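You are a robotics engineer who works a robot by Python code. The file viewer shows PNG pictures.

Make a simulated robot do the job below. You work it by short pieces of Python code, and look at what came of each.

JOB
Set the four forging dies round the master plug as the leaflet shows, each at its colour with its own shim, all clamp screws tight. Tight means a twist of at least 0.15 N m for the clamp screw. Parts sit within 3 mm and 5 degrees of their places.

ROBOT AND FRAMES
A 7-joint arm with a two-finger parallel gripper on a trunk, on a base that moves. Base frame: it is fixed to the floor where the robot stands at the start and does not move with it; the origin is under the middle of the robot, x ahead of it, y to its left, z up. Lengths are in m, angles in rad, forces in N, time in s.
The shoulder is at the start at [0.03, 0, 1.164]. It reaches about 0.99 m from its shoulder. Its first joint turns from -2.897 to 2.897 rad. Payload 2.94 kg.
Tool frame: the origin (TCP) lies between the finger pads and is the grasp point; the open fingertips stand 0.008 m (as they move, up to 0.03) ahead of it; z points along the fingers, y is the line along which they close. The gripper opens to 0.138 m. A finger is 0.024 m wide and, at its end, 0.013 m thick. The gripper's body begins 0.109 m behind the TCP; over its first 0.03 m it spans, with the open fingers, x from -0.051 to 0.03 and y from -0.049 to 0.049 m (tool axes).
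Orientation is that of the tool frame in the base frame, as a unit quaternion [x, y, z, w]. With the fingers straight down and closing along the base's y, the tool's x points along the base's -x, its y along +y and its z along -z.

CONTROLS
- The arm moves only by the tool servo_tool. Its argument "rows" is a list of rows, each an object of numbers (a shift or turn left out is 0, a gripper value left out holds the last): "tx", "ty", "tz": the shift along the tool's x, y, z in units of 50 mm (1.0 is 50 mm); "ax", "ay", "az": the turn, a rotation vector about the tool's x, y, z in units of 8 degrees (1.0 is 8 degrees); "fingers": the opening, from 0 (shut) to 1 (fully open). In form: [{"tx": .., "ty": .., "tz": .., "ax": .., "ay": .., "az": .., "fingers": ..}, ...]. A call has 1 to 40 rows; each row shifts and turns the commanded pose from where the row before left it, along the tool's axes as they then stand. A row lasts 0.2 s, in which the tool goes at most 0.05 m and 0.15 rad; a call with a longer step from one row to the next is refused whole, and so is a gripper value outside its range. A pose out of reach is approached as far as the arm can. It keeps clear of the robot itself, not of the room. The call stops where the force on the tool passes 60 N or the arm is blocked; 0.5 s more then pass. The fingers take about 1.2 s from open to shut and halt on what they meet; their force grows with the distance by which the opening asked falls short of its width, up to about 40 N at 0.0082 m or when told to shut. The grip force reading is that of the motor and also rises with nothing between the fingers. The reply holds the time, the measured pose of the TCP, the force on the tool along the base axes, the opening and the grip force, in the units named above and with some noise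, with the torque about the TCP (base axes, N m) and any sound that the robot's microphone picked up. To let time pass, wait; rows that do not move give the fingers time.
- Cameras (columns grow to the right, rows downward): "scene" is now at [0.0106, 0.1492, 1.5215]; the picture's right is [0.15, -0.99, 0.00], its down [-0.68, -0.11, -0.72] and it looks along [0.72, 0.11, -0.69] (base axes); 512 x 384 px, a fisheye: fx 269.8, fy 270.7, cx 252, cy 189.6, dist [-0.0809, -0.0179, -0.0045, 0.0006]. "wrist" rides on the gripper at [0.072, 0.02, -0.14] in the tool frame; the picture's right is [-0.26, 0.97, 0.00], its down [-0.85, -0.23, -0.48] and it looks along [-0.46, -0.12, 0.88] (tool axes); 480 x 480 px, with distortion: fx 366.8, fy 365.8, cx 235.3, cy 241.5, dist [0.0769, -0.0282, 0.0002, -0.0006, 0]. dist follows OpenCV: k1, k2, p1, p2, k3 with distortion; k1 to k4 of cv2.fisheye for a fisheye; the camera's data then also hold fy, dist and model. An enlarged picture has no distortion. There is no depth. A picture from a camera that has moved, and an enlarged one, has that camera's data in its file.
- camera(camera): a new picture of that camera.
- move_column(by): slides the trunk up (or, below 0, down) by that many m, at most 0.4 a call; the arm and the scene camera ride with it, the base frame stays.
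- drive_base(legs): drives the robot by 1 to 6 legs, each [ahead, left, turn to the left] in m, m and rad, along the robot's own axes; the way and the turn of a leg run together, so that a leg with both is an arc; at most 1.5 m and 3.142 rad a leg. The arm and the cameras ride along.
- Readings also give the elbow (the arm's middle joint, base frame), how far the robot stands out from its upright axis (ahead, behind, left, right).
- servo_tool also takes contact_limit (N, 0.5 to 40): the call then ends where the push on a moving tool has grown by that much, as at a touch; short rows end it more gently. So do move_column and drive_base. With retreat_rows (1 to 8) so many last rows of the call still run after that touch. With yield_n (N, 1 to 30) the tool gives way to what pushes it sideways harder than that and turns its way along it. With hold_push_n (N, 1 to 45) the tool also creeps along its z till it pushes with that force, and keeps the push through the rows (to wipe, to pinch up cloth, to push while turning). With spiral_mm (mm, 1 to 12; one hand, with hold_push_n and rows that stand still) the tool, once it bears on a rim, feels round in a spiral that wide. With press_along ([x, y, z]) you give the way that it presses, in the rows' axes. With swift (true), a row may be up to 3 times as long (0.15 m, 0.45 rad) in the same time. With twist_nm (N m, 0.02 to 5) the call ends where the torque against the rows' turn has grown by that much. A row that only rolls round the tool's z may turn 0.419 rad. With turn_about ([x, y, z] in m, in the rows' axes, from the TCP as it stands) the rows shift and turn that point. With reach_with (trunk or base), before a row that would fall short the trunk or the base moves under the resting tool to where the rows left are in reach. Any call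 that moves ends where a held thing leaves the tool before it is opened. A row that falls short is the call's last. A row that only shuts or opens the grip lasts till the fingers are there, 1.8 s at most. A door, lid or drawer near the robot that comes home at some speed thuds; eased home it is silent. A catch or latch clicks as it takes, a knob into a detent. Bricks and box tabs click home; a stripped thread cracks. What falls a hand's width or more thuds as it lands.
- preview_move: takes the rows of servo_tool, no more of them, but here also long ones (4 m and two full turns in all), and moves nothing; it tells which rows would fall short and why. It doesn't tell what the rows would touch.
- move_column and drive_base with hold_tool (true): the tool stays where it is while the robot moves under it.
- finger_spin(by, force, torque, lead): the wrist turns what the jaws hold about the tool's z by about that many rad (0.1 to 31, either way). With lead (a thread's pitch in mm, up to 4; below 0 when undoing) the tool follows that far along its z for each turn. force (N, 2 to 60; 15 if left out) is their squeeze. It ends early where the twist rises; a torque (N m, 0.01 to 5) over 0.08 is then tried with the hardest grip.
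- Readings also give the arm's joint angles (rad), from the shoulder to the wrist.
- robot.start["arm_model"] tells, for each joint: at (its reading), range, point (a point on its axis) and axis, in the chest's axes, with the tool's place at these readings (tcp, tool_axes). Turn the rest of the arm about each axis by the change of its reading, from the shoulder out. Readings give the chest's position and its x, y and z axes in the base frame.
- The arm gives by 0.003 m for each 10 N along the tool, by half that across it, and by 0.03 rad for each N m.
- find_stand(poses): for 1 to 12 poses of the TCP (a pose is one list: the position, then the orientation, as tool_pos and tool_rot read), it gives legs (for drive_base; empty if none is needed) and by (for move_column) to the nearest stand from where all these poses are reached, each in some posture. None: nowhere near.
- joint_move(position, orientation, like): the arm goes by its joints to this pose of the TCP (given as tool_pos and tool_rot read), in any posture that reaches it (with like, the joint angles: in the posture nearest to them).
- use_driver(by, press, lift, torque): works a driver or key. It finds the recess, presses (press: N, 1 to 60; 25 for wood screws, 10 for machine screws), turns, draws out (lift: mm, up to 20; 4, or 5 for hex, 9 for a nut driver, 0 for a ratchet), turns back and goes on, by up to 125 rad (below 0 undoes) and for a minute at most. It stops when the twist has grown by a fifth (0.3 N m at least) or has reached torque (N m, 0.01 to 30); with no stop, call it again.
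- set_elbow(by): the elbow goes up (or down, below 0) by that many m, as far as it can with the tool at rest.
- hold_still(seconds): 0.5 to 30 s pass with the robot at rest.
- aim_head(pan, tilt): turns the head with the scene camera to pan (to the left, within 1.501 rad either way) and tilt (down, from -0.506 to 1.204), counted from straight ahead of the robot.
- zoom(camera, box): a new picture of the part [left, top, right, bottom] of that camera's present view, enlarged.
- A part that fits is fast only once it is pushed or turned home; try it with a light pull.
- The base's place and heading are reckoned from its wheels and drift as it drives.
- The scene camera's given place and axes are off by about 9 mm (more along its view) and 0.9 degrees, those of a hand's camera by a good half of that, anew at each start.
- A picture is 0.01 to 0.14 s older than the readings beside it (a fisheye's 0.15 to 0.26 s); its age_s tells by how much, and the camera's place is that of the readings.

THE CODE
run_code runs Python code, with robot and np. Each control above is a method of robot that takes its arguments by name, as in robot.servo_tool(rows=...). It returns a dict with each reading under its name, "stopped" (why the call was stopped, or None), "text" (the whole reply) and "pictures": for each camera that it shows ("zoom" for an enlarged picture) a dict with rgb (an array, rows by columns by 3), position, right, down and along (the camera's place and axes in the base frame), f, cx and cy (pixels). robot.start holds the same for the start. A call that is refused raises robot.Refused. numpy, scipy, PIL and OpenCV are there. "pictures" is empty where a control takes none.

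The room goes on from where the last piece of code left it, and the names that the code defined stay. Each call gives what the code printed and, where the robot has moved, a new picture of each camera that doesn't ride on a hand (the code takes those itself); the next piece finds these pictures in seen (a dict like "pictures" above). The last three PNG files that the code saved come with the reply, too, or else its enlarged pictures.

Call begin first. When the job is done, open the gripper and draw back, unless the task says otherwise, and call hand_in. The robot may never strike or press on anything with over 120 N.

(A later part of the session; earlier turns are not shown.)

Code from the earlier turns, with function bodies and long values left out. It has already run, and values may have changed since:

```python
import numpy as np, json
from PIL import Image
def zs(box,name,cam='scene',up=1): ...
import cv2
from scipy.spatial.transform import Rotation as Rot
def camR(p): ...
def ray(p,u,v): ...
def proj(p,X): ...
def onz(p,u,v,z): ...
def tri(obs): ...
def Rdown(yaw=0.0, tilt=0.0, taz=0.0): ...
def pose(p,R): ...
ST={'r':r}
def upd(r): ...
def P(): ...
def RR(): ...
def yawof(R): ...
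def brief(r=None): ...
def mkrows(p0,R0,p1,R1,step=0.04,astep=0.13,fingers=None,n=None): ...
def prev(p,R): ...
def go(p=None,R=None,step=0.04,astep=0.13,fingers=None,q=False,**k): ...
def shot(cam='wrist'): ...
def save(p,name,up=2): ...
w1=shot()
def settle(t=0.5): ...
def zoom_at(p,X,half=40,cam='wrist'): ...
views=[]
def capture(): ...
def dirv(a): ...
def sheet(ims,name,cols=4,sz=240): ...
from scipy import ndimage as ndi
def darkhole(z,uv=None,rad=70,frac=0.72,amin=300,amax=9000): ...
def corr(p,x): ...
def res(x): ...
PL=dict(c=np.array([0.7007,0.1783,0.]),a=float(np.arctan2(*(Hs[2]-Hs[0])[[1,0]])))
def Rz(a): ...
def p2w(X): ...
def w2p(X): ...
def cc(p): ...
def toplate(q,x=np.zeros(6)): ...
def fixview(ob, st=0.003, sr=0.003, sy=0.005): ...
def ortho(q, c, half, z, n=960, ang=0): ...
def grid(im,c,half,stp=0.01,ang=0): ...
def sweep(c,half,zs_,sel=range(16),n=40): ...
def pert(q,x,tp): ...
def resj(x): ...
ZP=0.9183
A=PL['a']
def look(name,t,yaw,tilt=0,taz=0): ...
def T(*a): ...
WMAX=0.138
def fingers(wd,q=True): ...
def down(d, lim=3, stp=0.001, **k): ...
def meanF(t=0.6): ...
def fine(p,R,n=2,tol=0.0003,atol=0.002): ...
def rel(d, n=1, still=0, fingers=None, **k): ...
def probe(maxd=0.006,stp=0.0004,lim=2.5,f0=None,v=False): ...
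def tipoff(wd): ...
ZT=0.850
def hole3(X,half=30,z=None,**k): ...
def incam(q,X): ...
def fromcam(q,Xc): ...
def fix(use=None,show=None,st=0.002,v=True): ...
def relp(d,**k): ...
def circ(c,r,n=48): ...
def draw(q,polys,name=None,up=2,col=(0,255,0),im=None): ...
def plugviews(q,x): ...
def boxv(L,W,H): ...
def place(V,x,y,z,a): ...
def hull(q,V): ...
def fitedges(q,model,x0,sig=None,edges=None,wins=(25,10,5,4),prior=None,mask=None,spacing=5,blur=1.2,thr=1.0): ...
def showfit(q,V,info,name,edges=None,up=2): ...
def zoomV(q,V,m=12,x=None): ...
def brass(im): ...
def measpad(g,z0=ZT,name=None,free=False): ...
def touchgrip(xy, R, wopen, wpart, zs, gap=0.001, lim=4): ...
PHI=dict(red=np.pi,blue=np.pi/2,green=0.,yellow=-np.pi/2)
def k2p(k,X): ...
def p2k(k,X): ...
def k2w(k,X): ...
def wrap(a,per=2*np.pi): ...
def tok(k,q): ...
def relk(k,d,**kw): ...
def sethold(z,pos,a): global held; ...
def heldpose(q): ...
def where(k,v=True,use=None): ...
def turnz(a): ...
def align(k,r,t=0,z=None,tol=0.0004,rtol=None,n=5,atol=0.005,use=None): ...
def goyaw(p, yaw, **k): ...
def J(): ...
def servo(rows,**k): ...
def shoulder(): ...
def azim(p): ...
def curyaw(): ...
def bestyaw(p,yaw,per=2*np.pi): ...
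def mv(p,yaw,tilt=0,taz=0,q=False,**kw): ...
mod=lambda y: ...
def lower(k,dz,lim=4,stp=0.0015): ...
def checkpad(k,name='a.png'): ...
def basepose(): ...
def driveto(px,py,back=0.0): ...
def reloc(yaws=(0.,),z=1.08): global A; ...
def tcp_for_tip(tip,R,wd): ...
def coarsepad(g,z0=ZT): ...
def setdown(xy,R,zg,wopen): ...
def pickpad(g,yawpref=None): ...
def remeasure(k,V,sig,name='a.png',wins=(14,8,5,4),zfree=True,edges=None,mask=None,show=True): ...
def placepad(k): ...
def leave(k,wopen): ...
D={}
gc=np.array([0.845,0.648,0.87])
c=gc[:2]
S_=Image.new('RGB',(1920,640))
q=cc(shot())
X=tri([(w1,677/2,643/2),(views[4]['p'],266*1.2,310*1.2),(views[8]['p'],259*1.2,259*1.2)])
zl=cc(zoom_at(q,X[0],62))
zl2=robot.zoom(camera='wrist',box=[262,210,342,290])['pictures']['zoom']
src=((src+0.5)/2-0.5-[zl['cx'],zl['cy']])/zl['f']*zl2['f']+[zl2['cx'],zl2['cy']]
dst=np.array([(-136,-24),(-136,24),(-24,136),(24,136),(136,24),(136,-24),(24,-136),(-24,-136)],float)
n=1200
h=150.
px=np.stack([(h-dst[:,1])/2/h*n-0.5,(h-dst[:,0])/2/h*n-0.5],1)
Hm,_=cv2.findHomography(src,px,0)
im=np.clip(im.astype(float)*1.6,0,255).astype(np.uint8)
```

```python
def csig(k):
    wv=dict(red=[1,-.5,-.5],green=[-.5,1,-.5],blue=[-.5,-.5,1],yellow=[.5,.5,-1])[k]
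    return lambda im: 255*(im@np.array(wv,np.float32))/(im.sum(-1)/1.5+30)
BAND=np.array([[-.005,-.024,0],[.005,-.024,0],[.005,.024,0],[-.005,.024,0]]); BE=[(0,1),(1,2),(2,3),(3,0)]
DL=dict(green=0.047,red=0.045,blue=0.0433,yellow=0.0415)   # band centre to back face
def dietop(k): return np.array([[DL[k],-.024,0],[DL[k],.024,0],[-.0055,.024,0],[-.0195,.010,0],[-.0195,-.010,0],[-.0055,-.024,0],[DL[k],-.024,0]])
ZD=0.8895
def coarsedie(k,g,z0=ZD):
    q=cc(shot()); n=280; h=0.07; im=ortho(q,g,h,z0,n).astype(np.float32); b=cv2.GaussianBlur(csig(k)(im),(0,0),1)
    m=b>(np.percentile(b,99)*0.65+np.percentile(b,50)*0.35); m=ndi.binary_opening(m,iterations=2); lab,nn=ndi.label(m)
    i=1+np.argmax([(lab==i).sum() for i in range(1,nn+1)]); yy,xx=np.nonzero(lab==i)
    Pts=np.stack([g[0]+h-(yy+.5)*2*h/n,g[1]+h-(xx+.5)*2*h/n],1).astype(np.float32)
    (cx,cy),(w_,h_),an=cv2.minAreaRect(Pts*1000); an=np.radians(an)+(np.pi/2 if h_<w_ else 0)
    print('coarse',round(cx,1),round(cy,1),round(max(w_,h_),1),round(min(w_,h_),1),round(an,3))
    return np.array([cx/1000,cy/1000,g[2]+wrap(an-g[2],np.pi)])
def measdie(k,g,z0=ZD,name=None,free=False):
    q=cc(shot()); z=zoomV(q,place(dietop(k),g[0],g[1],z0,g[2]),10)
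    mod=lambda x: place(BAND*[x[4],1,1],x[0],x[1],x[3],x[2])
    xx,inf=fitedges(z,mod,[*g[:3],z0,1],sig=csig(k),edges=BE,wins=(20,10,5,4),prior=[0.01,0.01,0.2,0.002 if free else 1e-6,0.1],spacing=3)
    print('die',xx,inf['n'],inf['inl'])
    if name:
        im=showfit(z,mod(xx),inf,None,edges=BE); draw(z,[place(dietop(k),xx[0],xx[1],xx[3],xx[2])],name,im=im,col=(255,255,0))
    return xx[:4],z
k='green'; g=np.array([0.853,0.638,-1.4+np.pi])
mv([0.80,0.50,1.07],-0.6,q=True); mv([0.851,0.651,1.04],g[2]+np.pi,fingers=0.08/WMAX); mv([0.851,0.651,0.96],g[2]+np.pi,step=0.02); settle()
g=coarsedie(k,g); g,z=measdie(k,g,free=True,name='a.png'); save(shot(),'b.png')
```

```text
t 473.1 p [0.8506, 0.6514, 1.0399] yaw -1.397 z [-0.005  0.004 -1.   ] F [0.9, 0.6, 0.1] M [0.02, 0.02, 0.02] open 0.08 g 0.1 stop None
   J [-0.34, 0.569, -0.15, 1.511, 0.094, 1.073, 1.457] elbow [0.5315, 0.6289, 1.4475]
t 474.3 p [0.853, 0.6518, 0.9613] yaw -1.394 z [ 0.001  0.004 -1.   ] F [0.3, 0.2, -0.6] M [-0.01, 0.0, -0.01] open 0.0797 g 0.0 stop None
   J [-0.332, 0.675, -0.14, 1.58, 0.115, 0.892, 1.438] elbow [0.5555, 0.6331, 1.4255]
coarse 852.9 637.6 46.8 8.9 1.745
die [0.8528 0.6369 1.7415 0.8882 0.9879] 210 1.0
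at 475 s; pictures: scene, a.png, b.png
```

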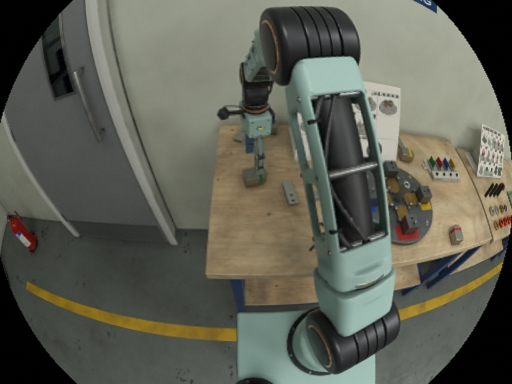

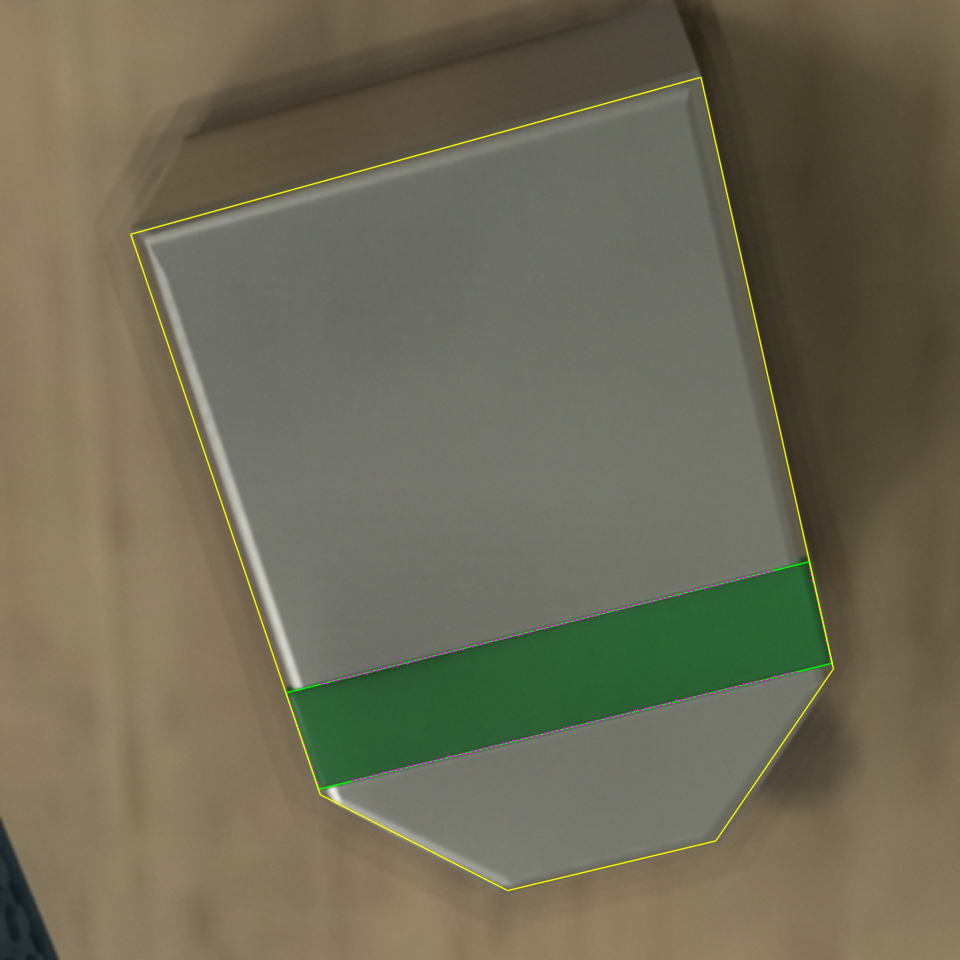

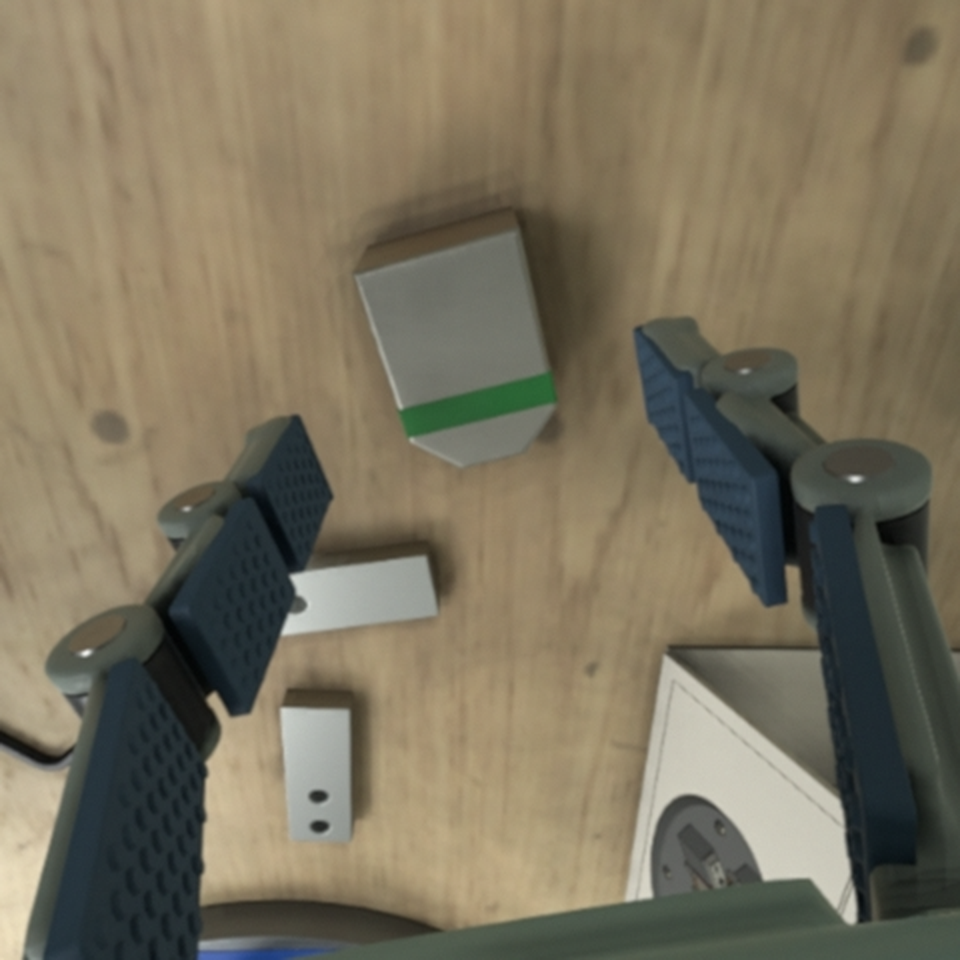

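```python
BAND=np.array([[-.005,-.02412,0],[.005,-.02412,0],[.005,.02412,0],[-.005,.02412,0]])
def gripdie(k,g):
    Y=g[2]+np.pi; t=g[:2]+0.013*dirv(g[2])[:2]
    go([t[0],t[1],0.93],Rdown(Y),fingers=0.066/WMAX,step=0.015,q=True); settle(); g,z=measdie(k,g); t=g[:2]+0.013*dirv(g[2])[:2]; Y=g[2]+np.pi
    r=go([t[0],t[1],0.8985],Rdown(Y),step=0.005,contact_limit=5); 
    if r['stopped']: raise RuntimeError('touched')
    fine([t[0],t[1],0.8985],Rdown(Y),n=1,tol=0.001,atol=0.005); f0=meanF()
    fingers(0.051); fingers(0.0); settle(); brief()
    if abs(ST['r']['opening']-0.048)>0.002: raise RuntimeError('bad grip')
    g,z=measdie(k,g,free=True); sethold(z,[g[0],g[1],g[3]],g[2]); print('tool-band',Rz(-g[2])@(P()-[g[0],g[1],g[3]]))
    go(P()+[0,0,0.012],Rdown(Y),step=0.003,q=True); print('weight',meanF()-f0); go(P()+[0,0,0.14],Rdown(Y),step=0.025)
def remdie(k,name='a.png'):
    c,a,q,x,u=where(k); z=tok(k,zoomV(q,place(dietop(k),*c,a),10,x)); mod=lambda y: place(BAND,y[0],y[1],y[3],y[2])
    yy,inf=fitedges(z,mod,[c[0],c[1],a,c[2]],sig=csig(k),edges=BE,wins=(14,8,5,4),prior=[0.01,0.01,0.1,0.001],spacing=3)
    print('re-measured',(yy[[0,1,3]]*1000).round(1),round(yy[2],4),inf['n'],inf['inl'])
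    im=showfit(z,mod(yy),inf,None,edges=BE); draw(z,[place(dietop(k),yy[0],yy[1],yy[3],yy[2])],name,im=im,col=(255,255,0))
    if inf['inl']>0.6 and np.linalg.norm(yy[[0,1,3]]-c)<0.004: sethold(z,yy[[0,1,3]],yy[2])
    else: raise RuntimeError('in-hand fit poor')
def overdie(k):
    Y=A+PHI[k]+np.pi
    mv(k2w(k,[0.054,0,1.05]),Y,step=0.03,astep=0.1); mv(k2w(k,[0.054,0,1.012]),Y,step=0.02); remdie(k); save(shot(),'b.png')
gripdie(k,g); mv([0.76,0.45,1.05],-2.2,step=0.03); overdie(k)
```

```text
die [0.8516 0.637  1.7418 0.8895 0.9801] 220 0.92
t 478.1 p [0.849, 0.65, 0.8985] yaw -1.404 z [ 0.005  0.003 -1.   ] F [-0.1, 0.8, -0.5] M [0.01, -0.03, 0.01] open 0.0658 g 0.2 stop None
t 481.6 p [0.8494, 0.6481, 0.8982] yaw -1.397 z [-0.003 -0.003 -1.   ] F [3.3, -1.0, -0.4] M [0.16, 0.11, -0.04] open 0.048 g 39.6 stop None
die [0.8506 0.6362 1.7448 0.8875 0.9932] 225 1.0
tool-band [ 0.0119 -0.0008  0.0107]
weight [-0.17  0.46 -9.64]
t 485.3 p [0.8509, 0.6485, 1.048] yaw -1.405 z [-0.003  0.005 -1.   ] F [-0.2, 0.4, -9.2] M [-0.02, -0.04, -0.02] open 0.048 g 39.4 stop None
t 487.3 p [0.7596, 0.4501, 1.0506] yaw -2.196 z [ 0.005 -0.004 -1.   ] F [0.2, -0.5, -9.6] M [-0.03, 0.03, 0.0] open 0.048 g 39.2 stop None
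   J [-0.133, 0.37, -0.382, 1.82, 0.161, 0.976, 1.775] elbow [0.4745, 0.5727, 1.4885]
t 490.6 p [0.7533, 0.1729, 1.0493] yaw 3.036 z [ 0. -0. -1.] F [0.1, 0.4, -8.7] M [0.01, 0.02, 0.01] open 0.0475 g 39.2 stop None
   J [0.3, 0.785, -0.606, 1.225, 0.436, 1.257, 2.241] elbow [0.5561, 0.4568, 1.4009]
t 491.5 p [0.7542, 0.1743, 1.0113] yaw 3.036 z [ 0. -0. -1.] F [0.5, 0.4, -9.4] M [-0.02, 0.04, 0.03] open 0.0475 g 39.1 stop None
   J [0.298, 0.822, -0.59, 1.271, 0.457, 1.178, 2.229] elbow [0.5641, 0.4534, 1.389]
holes [0, 1, 2, 3] [-0.1 -0.1  0.2] held r,t,z [  39.4    1.4 1002.1] ang 0.0027 lean [-1.  7.]
re-measured [ 39.7   1.2 998.1] 0.0012 223 1.0
at 492 s; pictures: scene, a.png, b.png
```

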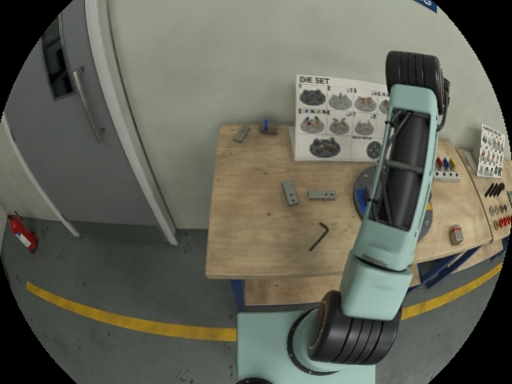

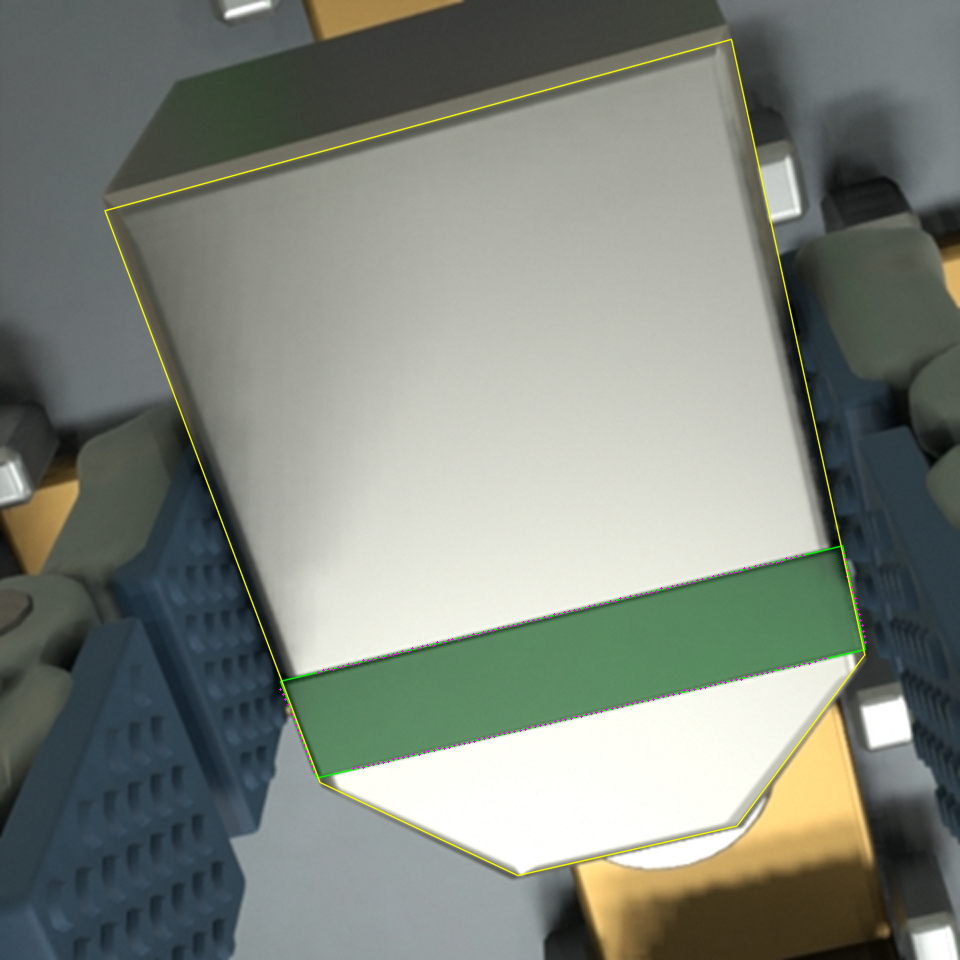

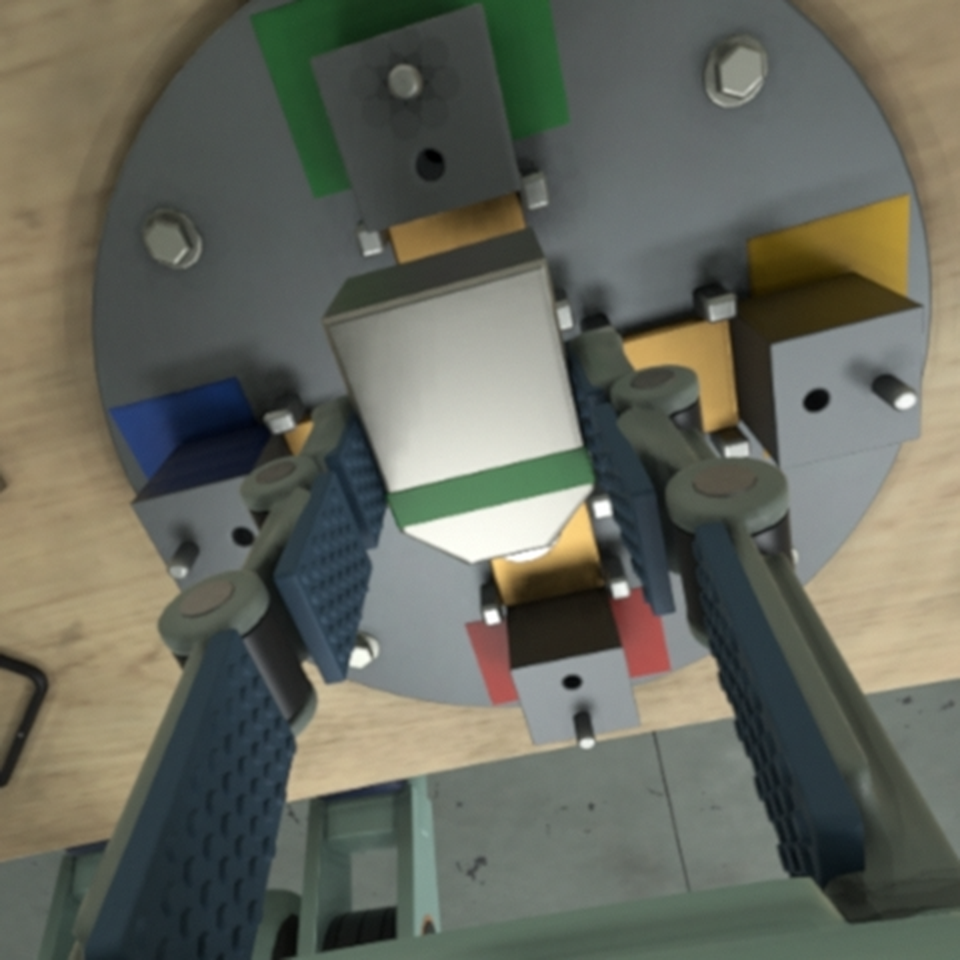

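```python
def dieV(k,H=0.040):
    t=dietop(k)[:6].copy(); t[:,2]=-0.0008; b=t.copy(); b[:,2]=-H
    return np.r_[BAND,t,b]
def place6(V,y): return V@(Rz(y[2])@Rot.from_rotvec([y[4],y[5],0]).as_matrix()).T+[y[0],y[1],y[3]]
DE=BE+[(4,9),(5,6),(7,8),(6,7),(8,9),(10,11),(4,10),(5,11)]
def fit6(z,k,y0,name):
    V=dieV(k); yy,inf=fitedges(z,lambda y: place6(V,y),y0,edges=DE,wins=(12,8,5,4),prior=[0.01,0.01,0.1,0.003,0.01,0.05],spacing=4)
    print('6dof',(yy[[0,1,3]]*1000).round(1),yy[[2,4,5]],inf['n'],inf['inl']); showfit(z,place6(V,yy),inf,name,edges=DE); return yy
c,a,q,x,u=where(k); z=tok(k,zoomV(q,place(dieV(k),*c,a),12,x)); yy=fit6(z,k,[c[0],c[1],a,c[2],0,0],'a.png')
print('tool in pocket frame',p2k(k,w2p(P())))
```

```text
holes [0, 1, 2, 3] [-0.  -0.2  0.2] held r,t,z [ 39.8   1.1 998.1] ang 0.0010 lean [ 1. -0.]
6dof [ 40.2   1.2 998.8] [0.0002 0.0009 0.0012] 412 0.85
tool in pocket frame [0.0536 0.0001 1.0116]
at 493 s; pictures: scene, a.png
```

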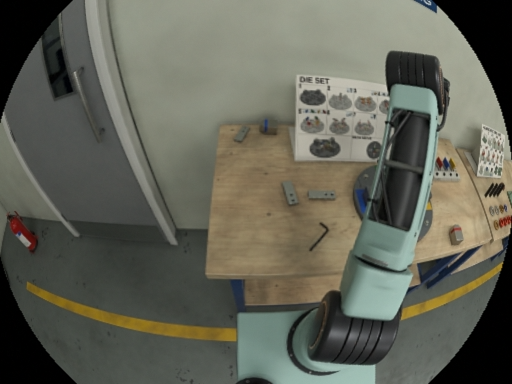

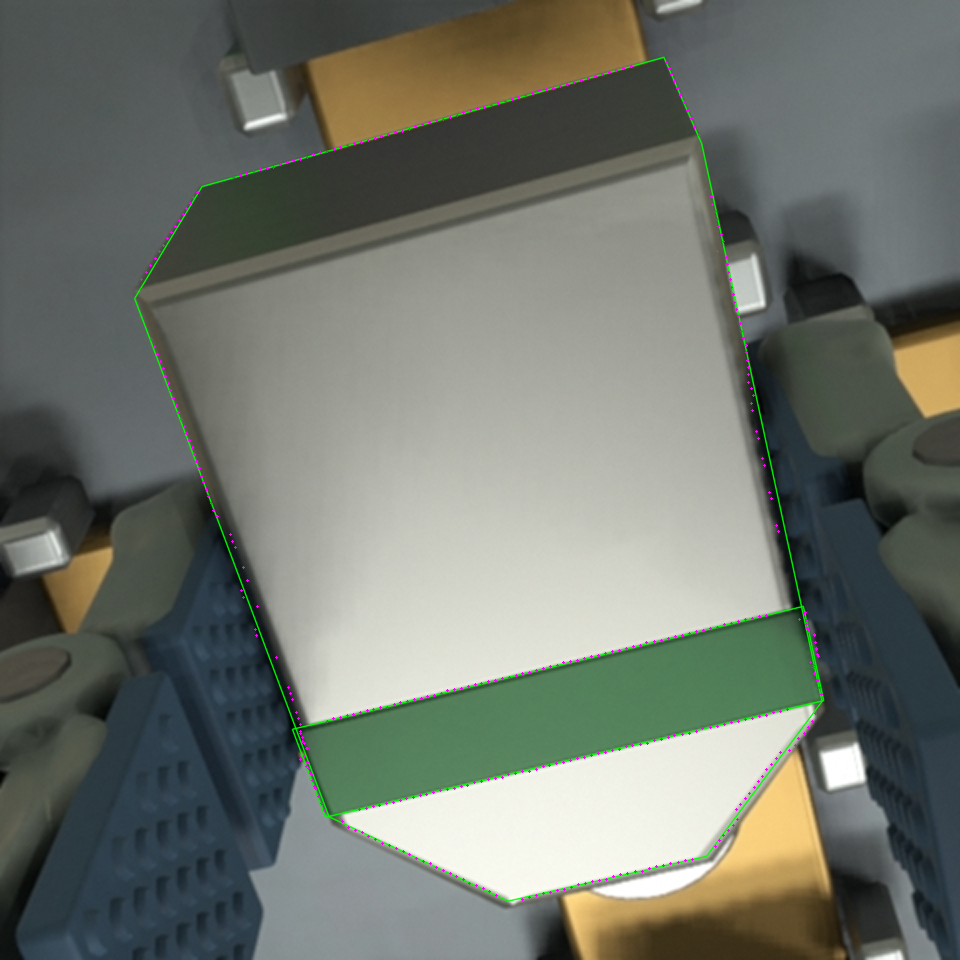

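```python
sethold(z,yy[[0,1,3]],yy[2])
RB=dict(green=0.0402,red=0.041,blue=0.0415,yellow=0.042)
def lowerdie(k):
    c,a,q,x,good=align(k,RB[k],0,rtol=0.001,tol=0.001,n=2)
    for zt in (0.963,0.9335):
        r=rel([0,0,zt-c[2]],n=10,contact_limit=4)
        if r['stopped']: brief(); where(k); return False
        c,a,q,x,good=align(k,RB[k]-(0.001 if zt<0.95 else 0),0,rtol=0.001,tol=0.0004 if zt<0.95 else 0.001,n=4,atol=0.004)
    f0=meanF(); hit=lower(k,c[2]-0.911,lim=5); c,a,q,x,u=where(k); print(meanF()-f0); save(q,'b.png'); return c[2]<0.9195
print(lowerdie(k))
```

```text
holes [0, 1, 2, 3] [-0.1 -0.1  0.2] held r,t,z [ 40.1   1.2 998.9] ang 0.0005 lean [-0.  0.]
holes [0, 1, 2, 3] [-0.8  0.2  0.3] held r,t,z [ 39.7  -0.1 999.2] ang 0.0005 lean [-0.  0.]
holes [0, 2, 3] [-1.  -0.5  0.7] held r,t,z [ 39.6   0.3 962.8] ang -0.0000 lean [-1. -1.]
holes [0, 2, 3] [-0.3 -0.5  0.7] held r,t,z [ 39.2   0.  934.5] ang -0.0000 lean [ 0. -0.]
  touch; F [0.6, 0.6, -8.0] M [-0.03, -0.05, 0.01]
holes [0, 1, 2] [ 0.2 -0.6  0.6] held r,t,z [ 39.6  -0.4 918.1] ang 0.0002 lean [-2. -8.]
[0.43 0.02 1.95]
True
at 505 s; pictures: scene, b.png
```

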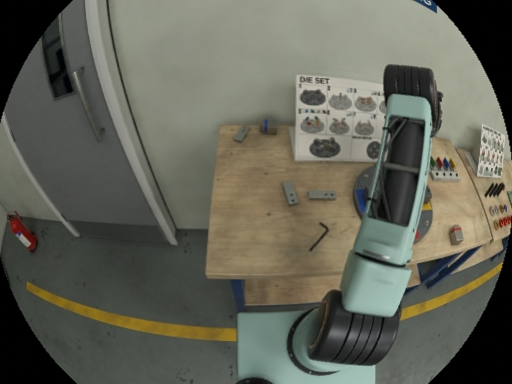

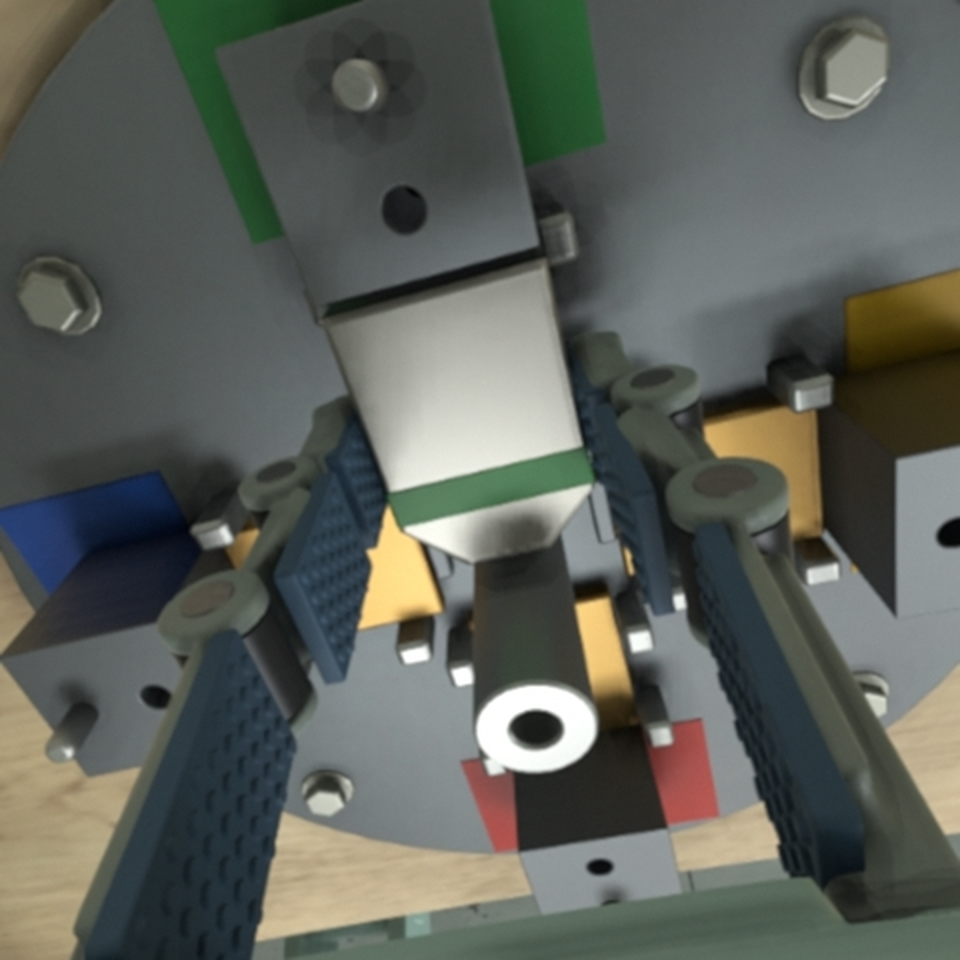

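```python
def homedie(k):
    f0=meanF(); er=dirv(PL['a']+PHI[k])
    for i in range(12):
        r=relk(k,[-0.0005,0,0],still=3); f=np.array(r['mean force'])-f0
        c,a,q,x,u=where(k,v=False); print(i,(c*1000).round(1),'radial force %.1f'%(f@er),f.round(1))
        if f@er>4.5 or c[0]<0.0355: break
    relk(k,[0.0004,0,0])
    for i in range(8):
        f=meanF()
        if f[2]>-2.5: break
        rel([0,0,-0.0005])
    where(k); print(f)
homedie(k)
```

```text
0 [ 39.6  -0.4 918.1] radial force 0.2 [0.2 0.2 0.3]
1 [ 39.    0.4 918.3] radial force -0.3 [-0.3 -0.2 -1.4]
2 [ 38.4  -0.1 918.8] radial force -0.2 [-0.2 -0.6 -1.4]
3 [ 38.3  -0.1 918.8] radial force -0.1 [-0.1 -0.1 -1.3]
4 [ 37.2   0.5 919.3] radial force 0.7 [ 0.7 -0.3 -1.3]
5 [ 36.9   0.3 918.6] radial force 0.7 [ 0.6 -0.4 -0.8]
6 [ 36.7   0.3 918.8] radial force 3.2 [ 3.2 -0.4 -1.9]
7 [ 36.7   0.3 918.7] radial force 3.8 [ 3.8 -0.4  0. ]
8 [ 36.7   0.5 918.7] radial force 3.7 [ 3.5 -1.4 -0.3]
9 [ 36.6   0.6 918.6] radial force 5.1 [ 4.9 -2.3 -0.6]
holes [0, 1, 2] [-0.2 -0.6  1.4] held r,t,z [ 36.5   0.5 917.7] ang -0.0015 lean [-11.  -5.]
[ 2.61  0.64 -3.23]
at 528 s; pictures: scene, 977_zoom.png, 978_zoom.png, 979_zoom.png
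```

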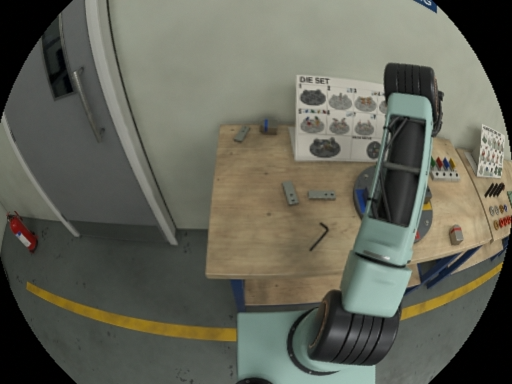

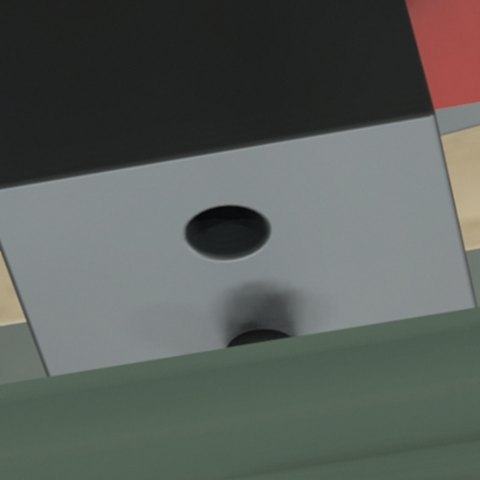

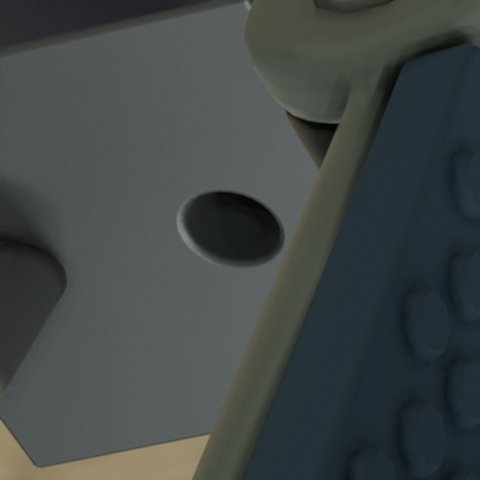

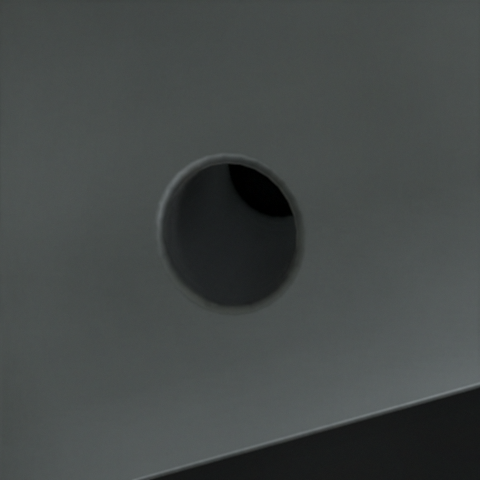

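```python
def checkdie(k,name='c.png'):
    q,x,u=fix(); q=tok(k,q); z=tok(k,zoomV(q,place(dietop(k),0.04,0,ZP,0),25,x))
    mod=lambda y: place(BAND,y[0],y[1],y[3],y[2])
    yy,inf=fitedges(z,mod,[0.0375,0,0,ZP],sig=csig(k),edges=BE,wins=(14,8,5,4),prior=[0.01,0.01,0.1,1e-6],spacing=3); print(k,'band r,t',(yy[:2]*1000).round(1),'ang',round(yy[2],4),inf['inl'])
    save(grid(ortho(z,(0.06,0),0.05,ZP,900),(0.06,0),0.05,0.005),name,1); return z
leave(k,0.064); z=checkdie(k)
```

```text
fix [0, 1, 2, 3] [ 1.4 -0.2 -0.1 -0.1  0.3  2.2] res 0.02
green band r,t [37.2  0.3] ang -0.0011 1.0
at 534 s; pictures: scene, c.png
```

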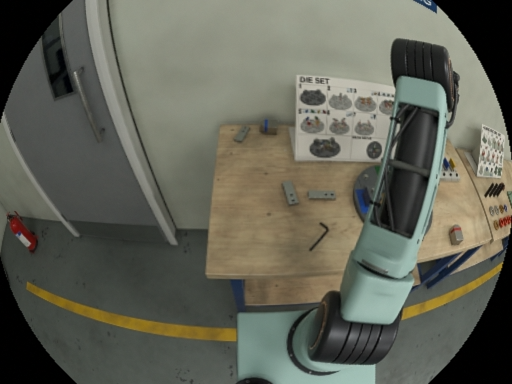

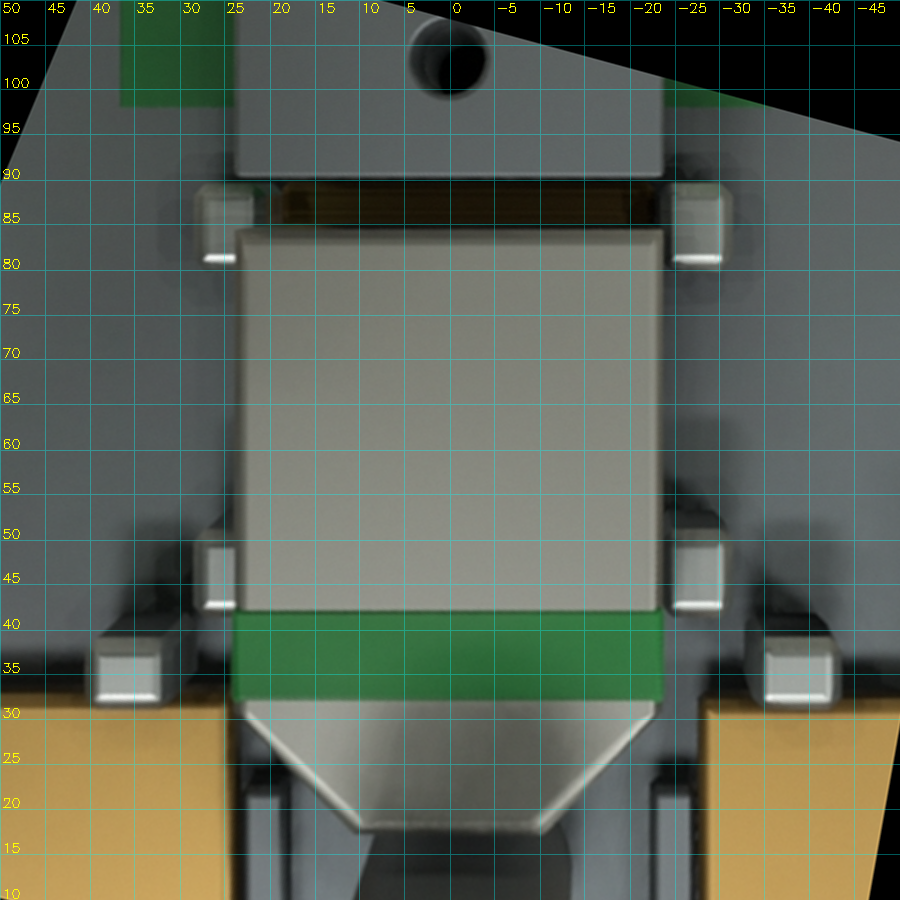

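```python
mv([0.76,0.45,1.07],-1.6,q=True); mv([0.82,0.60,1.07],A,q=True)
mv([0.97,0.60,1.02],A,0.3,A,fingers=0.085/WMAX); settle(); q=cc(shot()); save(q,'a.png'); QB=q
def intool(q,u,v,xp):
    o,d=ray(q,u,v); o=RR().T@(o-P()); d=RR().T@d; return o+d*(xp-o[0])/d[0]
for uv in [(935,478),(795,380),(45,665),(157,515)]: print(intool(q,uv[0]/2,uv[1]/2,0.014))
g=coarsedie('blue',[1.097,0.58,1.45+np.pi]); g,z=measdie('blue',g,name='b.png',free=True); print(w2p([g[0],g[1],g[3]]),g[2]-A)
```

```text
t 540.7 p [0.97, 0.5982, 1.0213] yaw -0.109 z [ 0.294 -0.028 -0.955] F [-0.6, 0.5, 0.3] M [0.01, -0.04, -0.02] open 0.0851 g 0.0 stop None
   J [-0.127, 0.691, 0.033, 1.388, -0.091, 0.77, 0.208] elbow [0.5706, 0.5889, 1.4201]
[ 0.014   0.0596 -0.0599]
[ 0.014   0.0569 -0.0262]
[ 0.014  -0.0566 -0.0575]
[ 0.014  -0.0561 -0.0181]
coarse 1092.2 577.7 67.1 9.1 1.385
die [1.0918 0.578  4.5237 0.8895 1.0043] 129 0.98
[0.3473 0.4369 0.8895] 4.6277020094135555
at 541 s; pictures: scene, a.png, b.png
```

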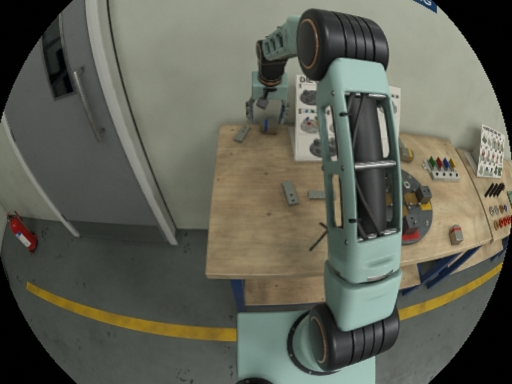

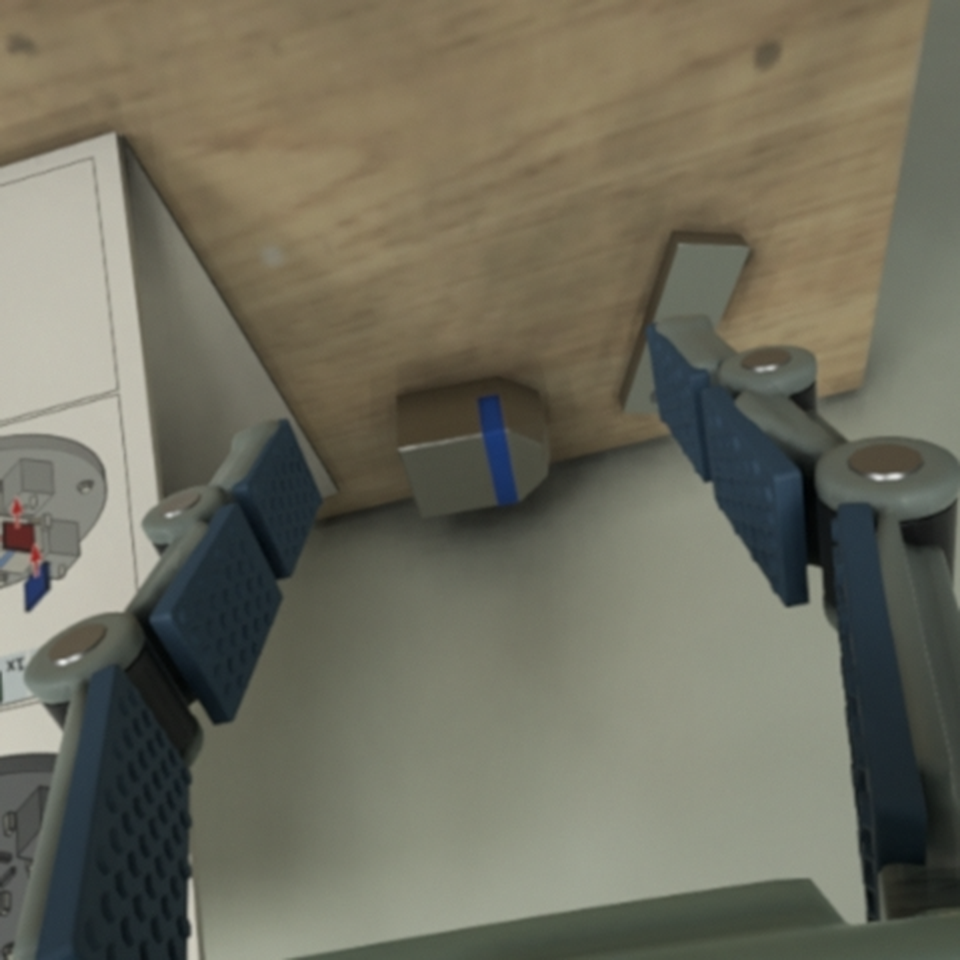

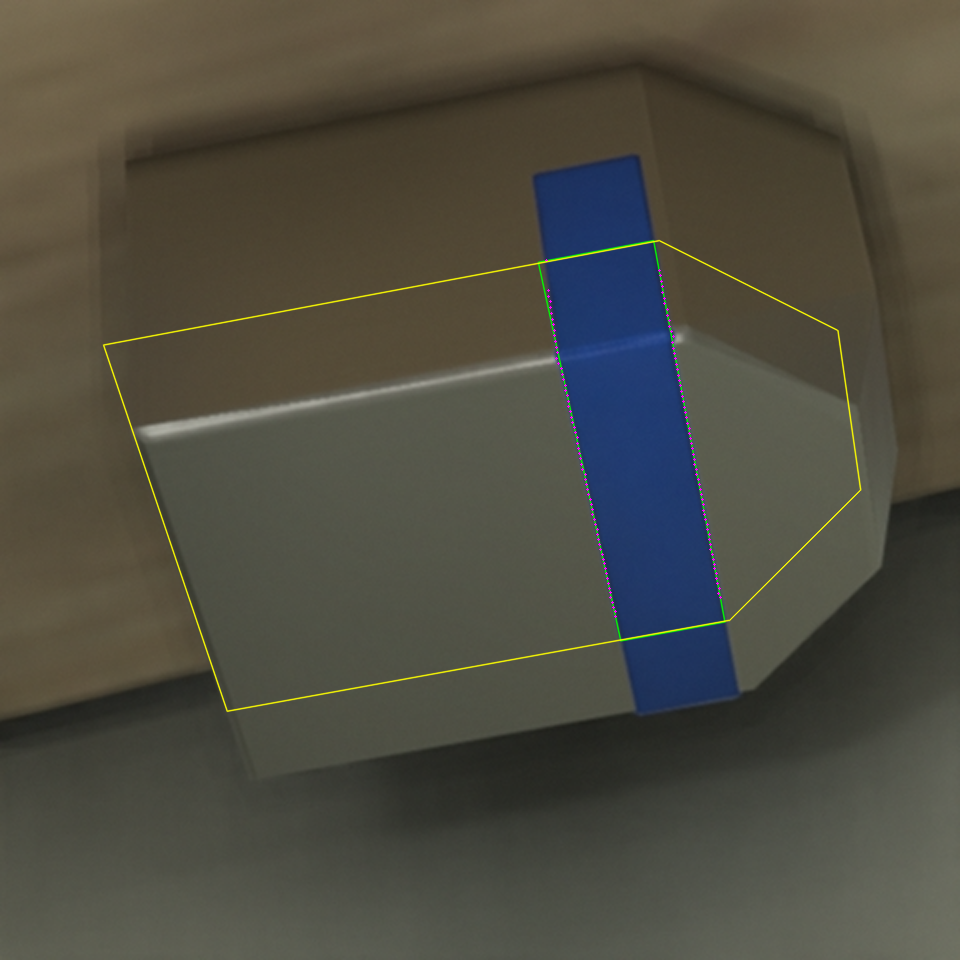

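```python
cs=np.array([onz(z,(u+.5)/2-.5,(v+.5)/2-.5,ZD) for u,v in [(558,357),(672,336),(738,694),(637,714)]]); print(cs,np.linalg.norm(cs[2]-cs[1]))
gb=np.array([*cs.mean(0)[:2],g[2]]); print(w2p([*gb[:2],0]))
print('leaflet side',w2p(onz(QB,118/2,135/2,ZT)),w2p(onz(QB,337/2,493/2,ZT)))
Y=wrap(gb[2]+np.pi/2); TL=0.4; R=Rdown(Y,TL,Y); print(Y)
ctr=gb[:2]+(DL['blue']-0.024)/2*dirv(gb[2])[:2]
tip=np.array([ctr[0],ctr[1],0.866])+0.004*dirv(Y); tb=tcp_for_tip(tip,R,0.068); prev(tb,R)
mv(tb-0.06*R[:,2],Y,TL,Y,step=0.015,contact_limit=4); settle(); q=cc(shot())
V=place(dieV('blue'),*gb[:2],ZD,gb[2]); draw(q,[V[[4,5,6,7,8,9,4]],V[[0,1,2,3,0]],V[[10,15]]],'a.png'); save(shot('scene'),'b.png')
sc=shot('scene'); u,v=proj(sc,P())[0]; zs([u-45,v-55,u+45,v+35],'b.png',up=1.5);
```

```text
[[1.0781 0.5755 0.8895]
 [1.0801 0.5854 0.8895]
 [1.1266 0.5765 0.8895]
 [1.125  0.5666 0.8895]] 0.04739012557541523
[0.3582 0.436  0.    ]
leaflet side [0.1923 0.3406 0.85  ] [0.3851 0.3426 0.85  ]
-0.18873781635155318
every row is in reach
t 546.9 p [1.0711, 0.5728, 0.9456] yaw -0.188 z [ 0.379 -0.073 -0.922] F [-0.2, -0.4, 0.3] M [-0.01, 0.0, 0.03] open 0.0851 g 0.0 stop None
   J [-0.131, 1.03, -0.017, 1.004, -0.098, 0.721, 0.269] elbow [0.6372, 0.5907, 1.322]
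at 547 s; pictures: scene, a.png, b.png
```

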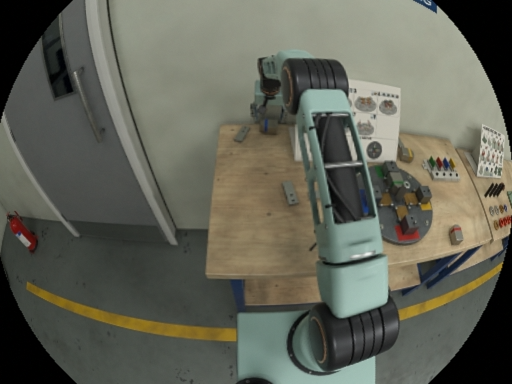

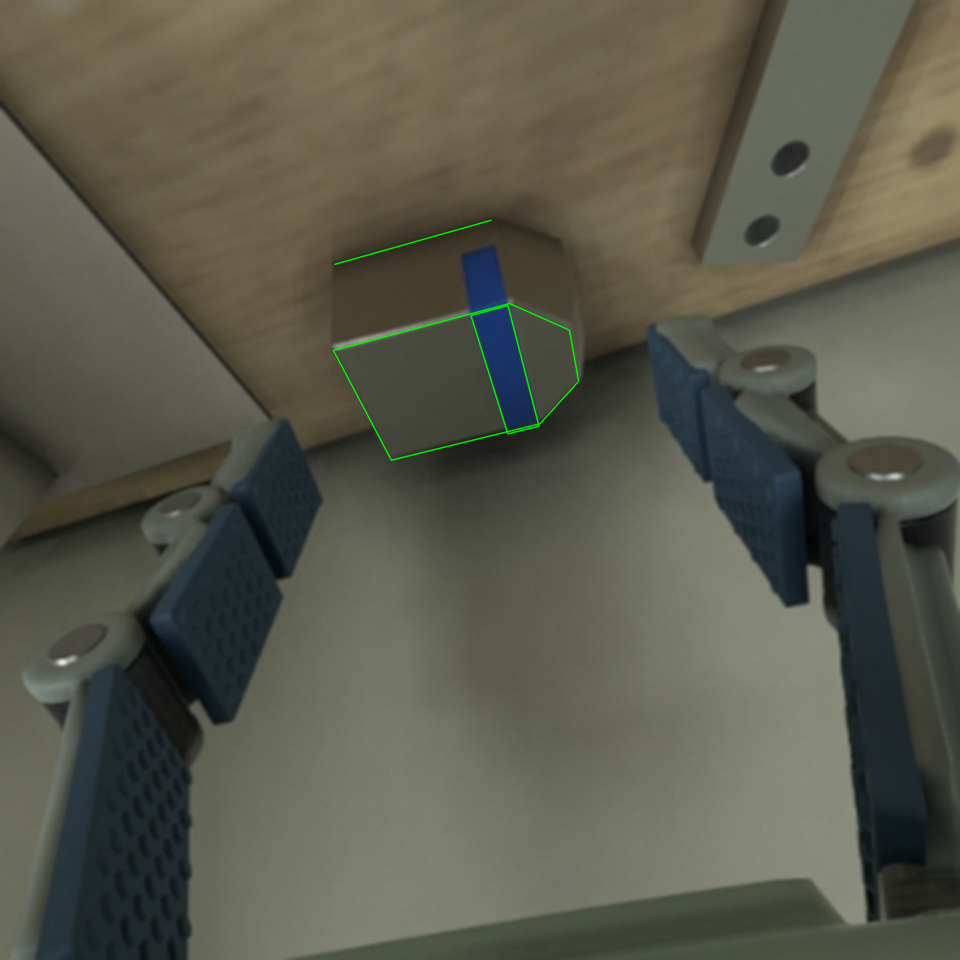

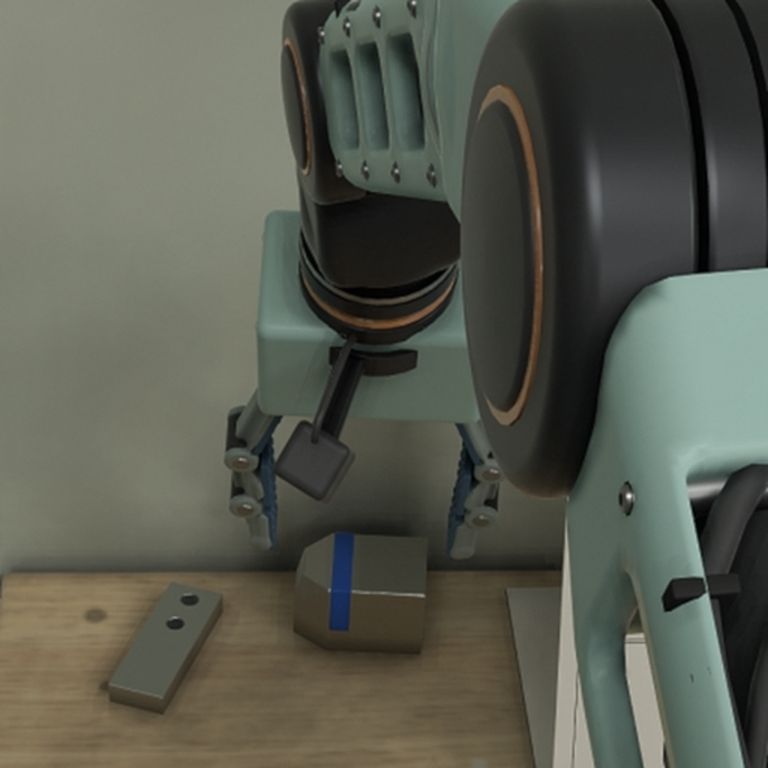

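```python
r=go(tb,R,step=0.005,contact_limit=4); settle(); brief(); save(shot(),'a.png')
if not r['stopped']:
    f0=meanF(); fingers(0.072); fingers(0.0); settle(); brief(); zg=P()[2]
    go(P()+[0,0,0.012],R,step=0.003); print(meanF()-f0); save(shot(),'b.png')
```

```text
t 550.3 p [1.0934, 0.5676, 0.8918] yaw -0.188 z [ 0.387 -0.074 -0.919] F [0.2, -0.4, 0.2] M [-0.02, 0.02, 0.01] open 0.0851 g 0.1 stop None
t 550.8 p [1.0934, 0.5677, 0.8919] yaw -0.188 z [ 0.387 -0.074 -0.919] F [0.6, -0.7, -0.3] M [-0.02, -0.03, 0.0] open 0.0851 g 0.1 stop None
t 553.3 p [1.0915, 0.5679, 0.8932] yaw -0.191 z [ 0.386 -0.076 -0.919] F [0.0, -1.2, 0.0] M [0.11, 0.07, -0.04] open 0.0675 g 38.8 stop None
t 555.5 p [1.0931, 0.5672, 0.9049] yaw -0.188 z [ 0.378 -0.071 -0.923] F [-0.3, -0.1, -8.4] M [0.01, 0.02, -0.03] open 0.0675 g 39.2 stop None
[ 0.01 -0.08 -8.7 ]
at 556 s; pictures: scene, a.png, b.png
```

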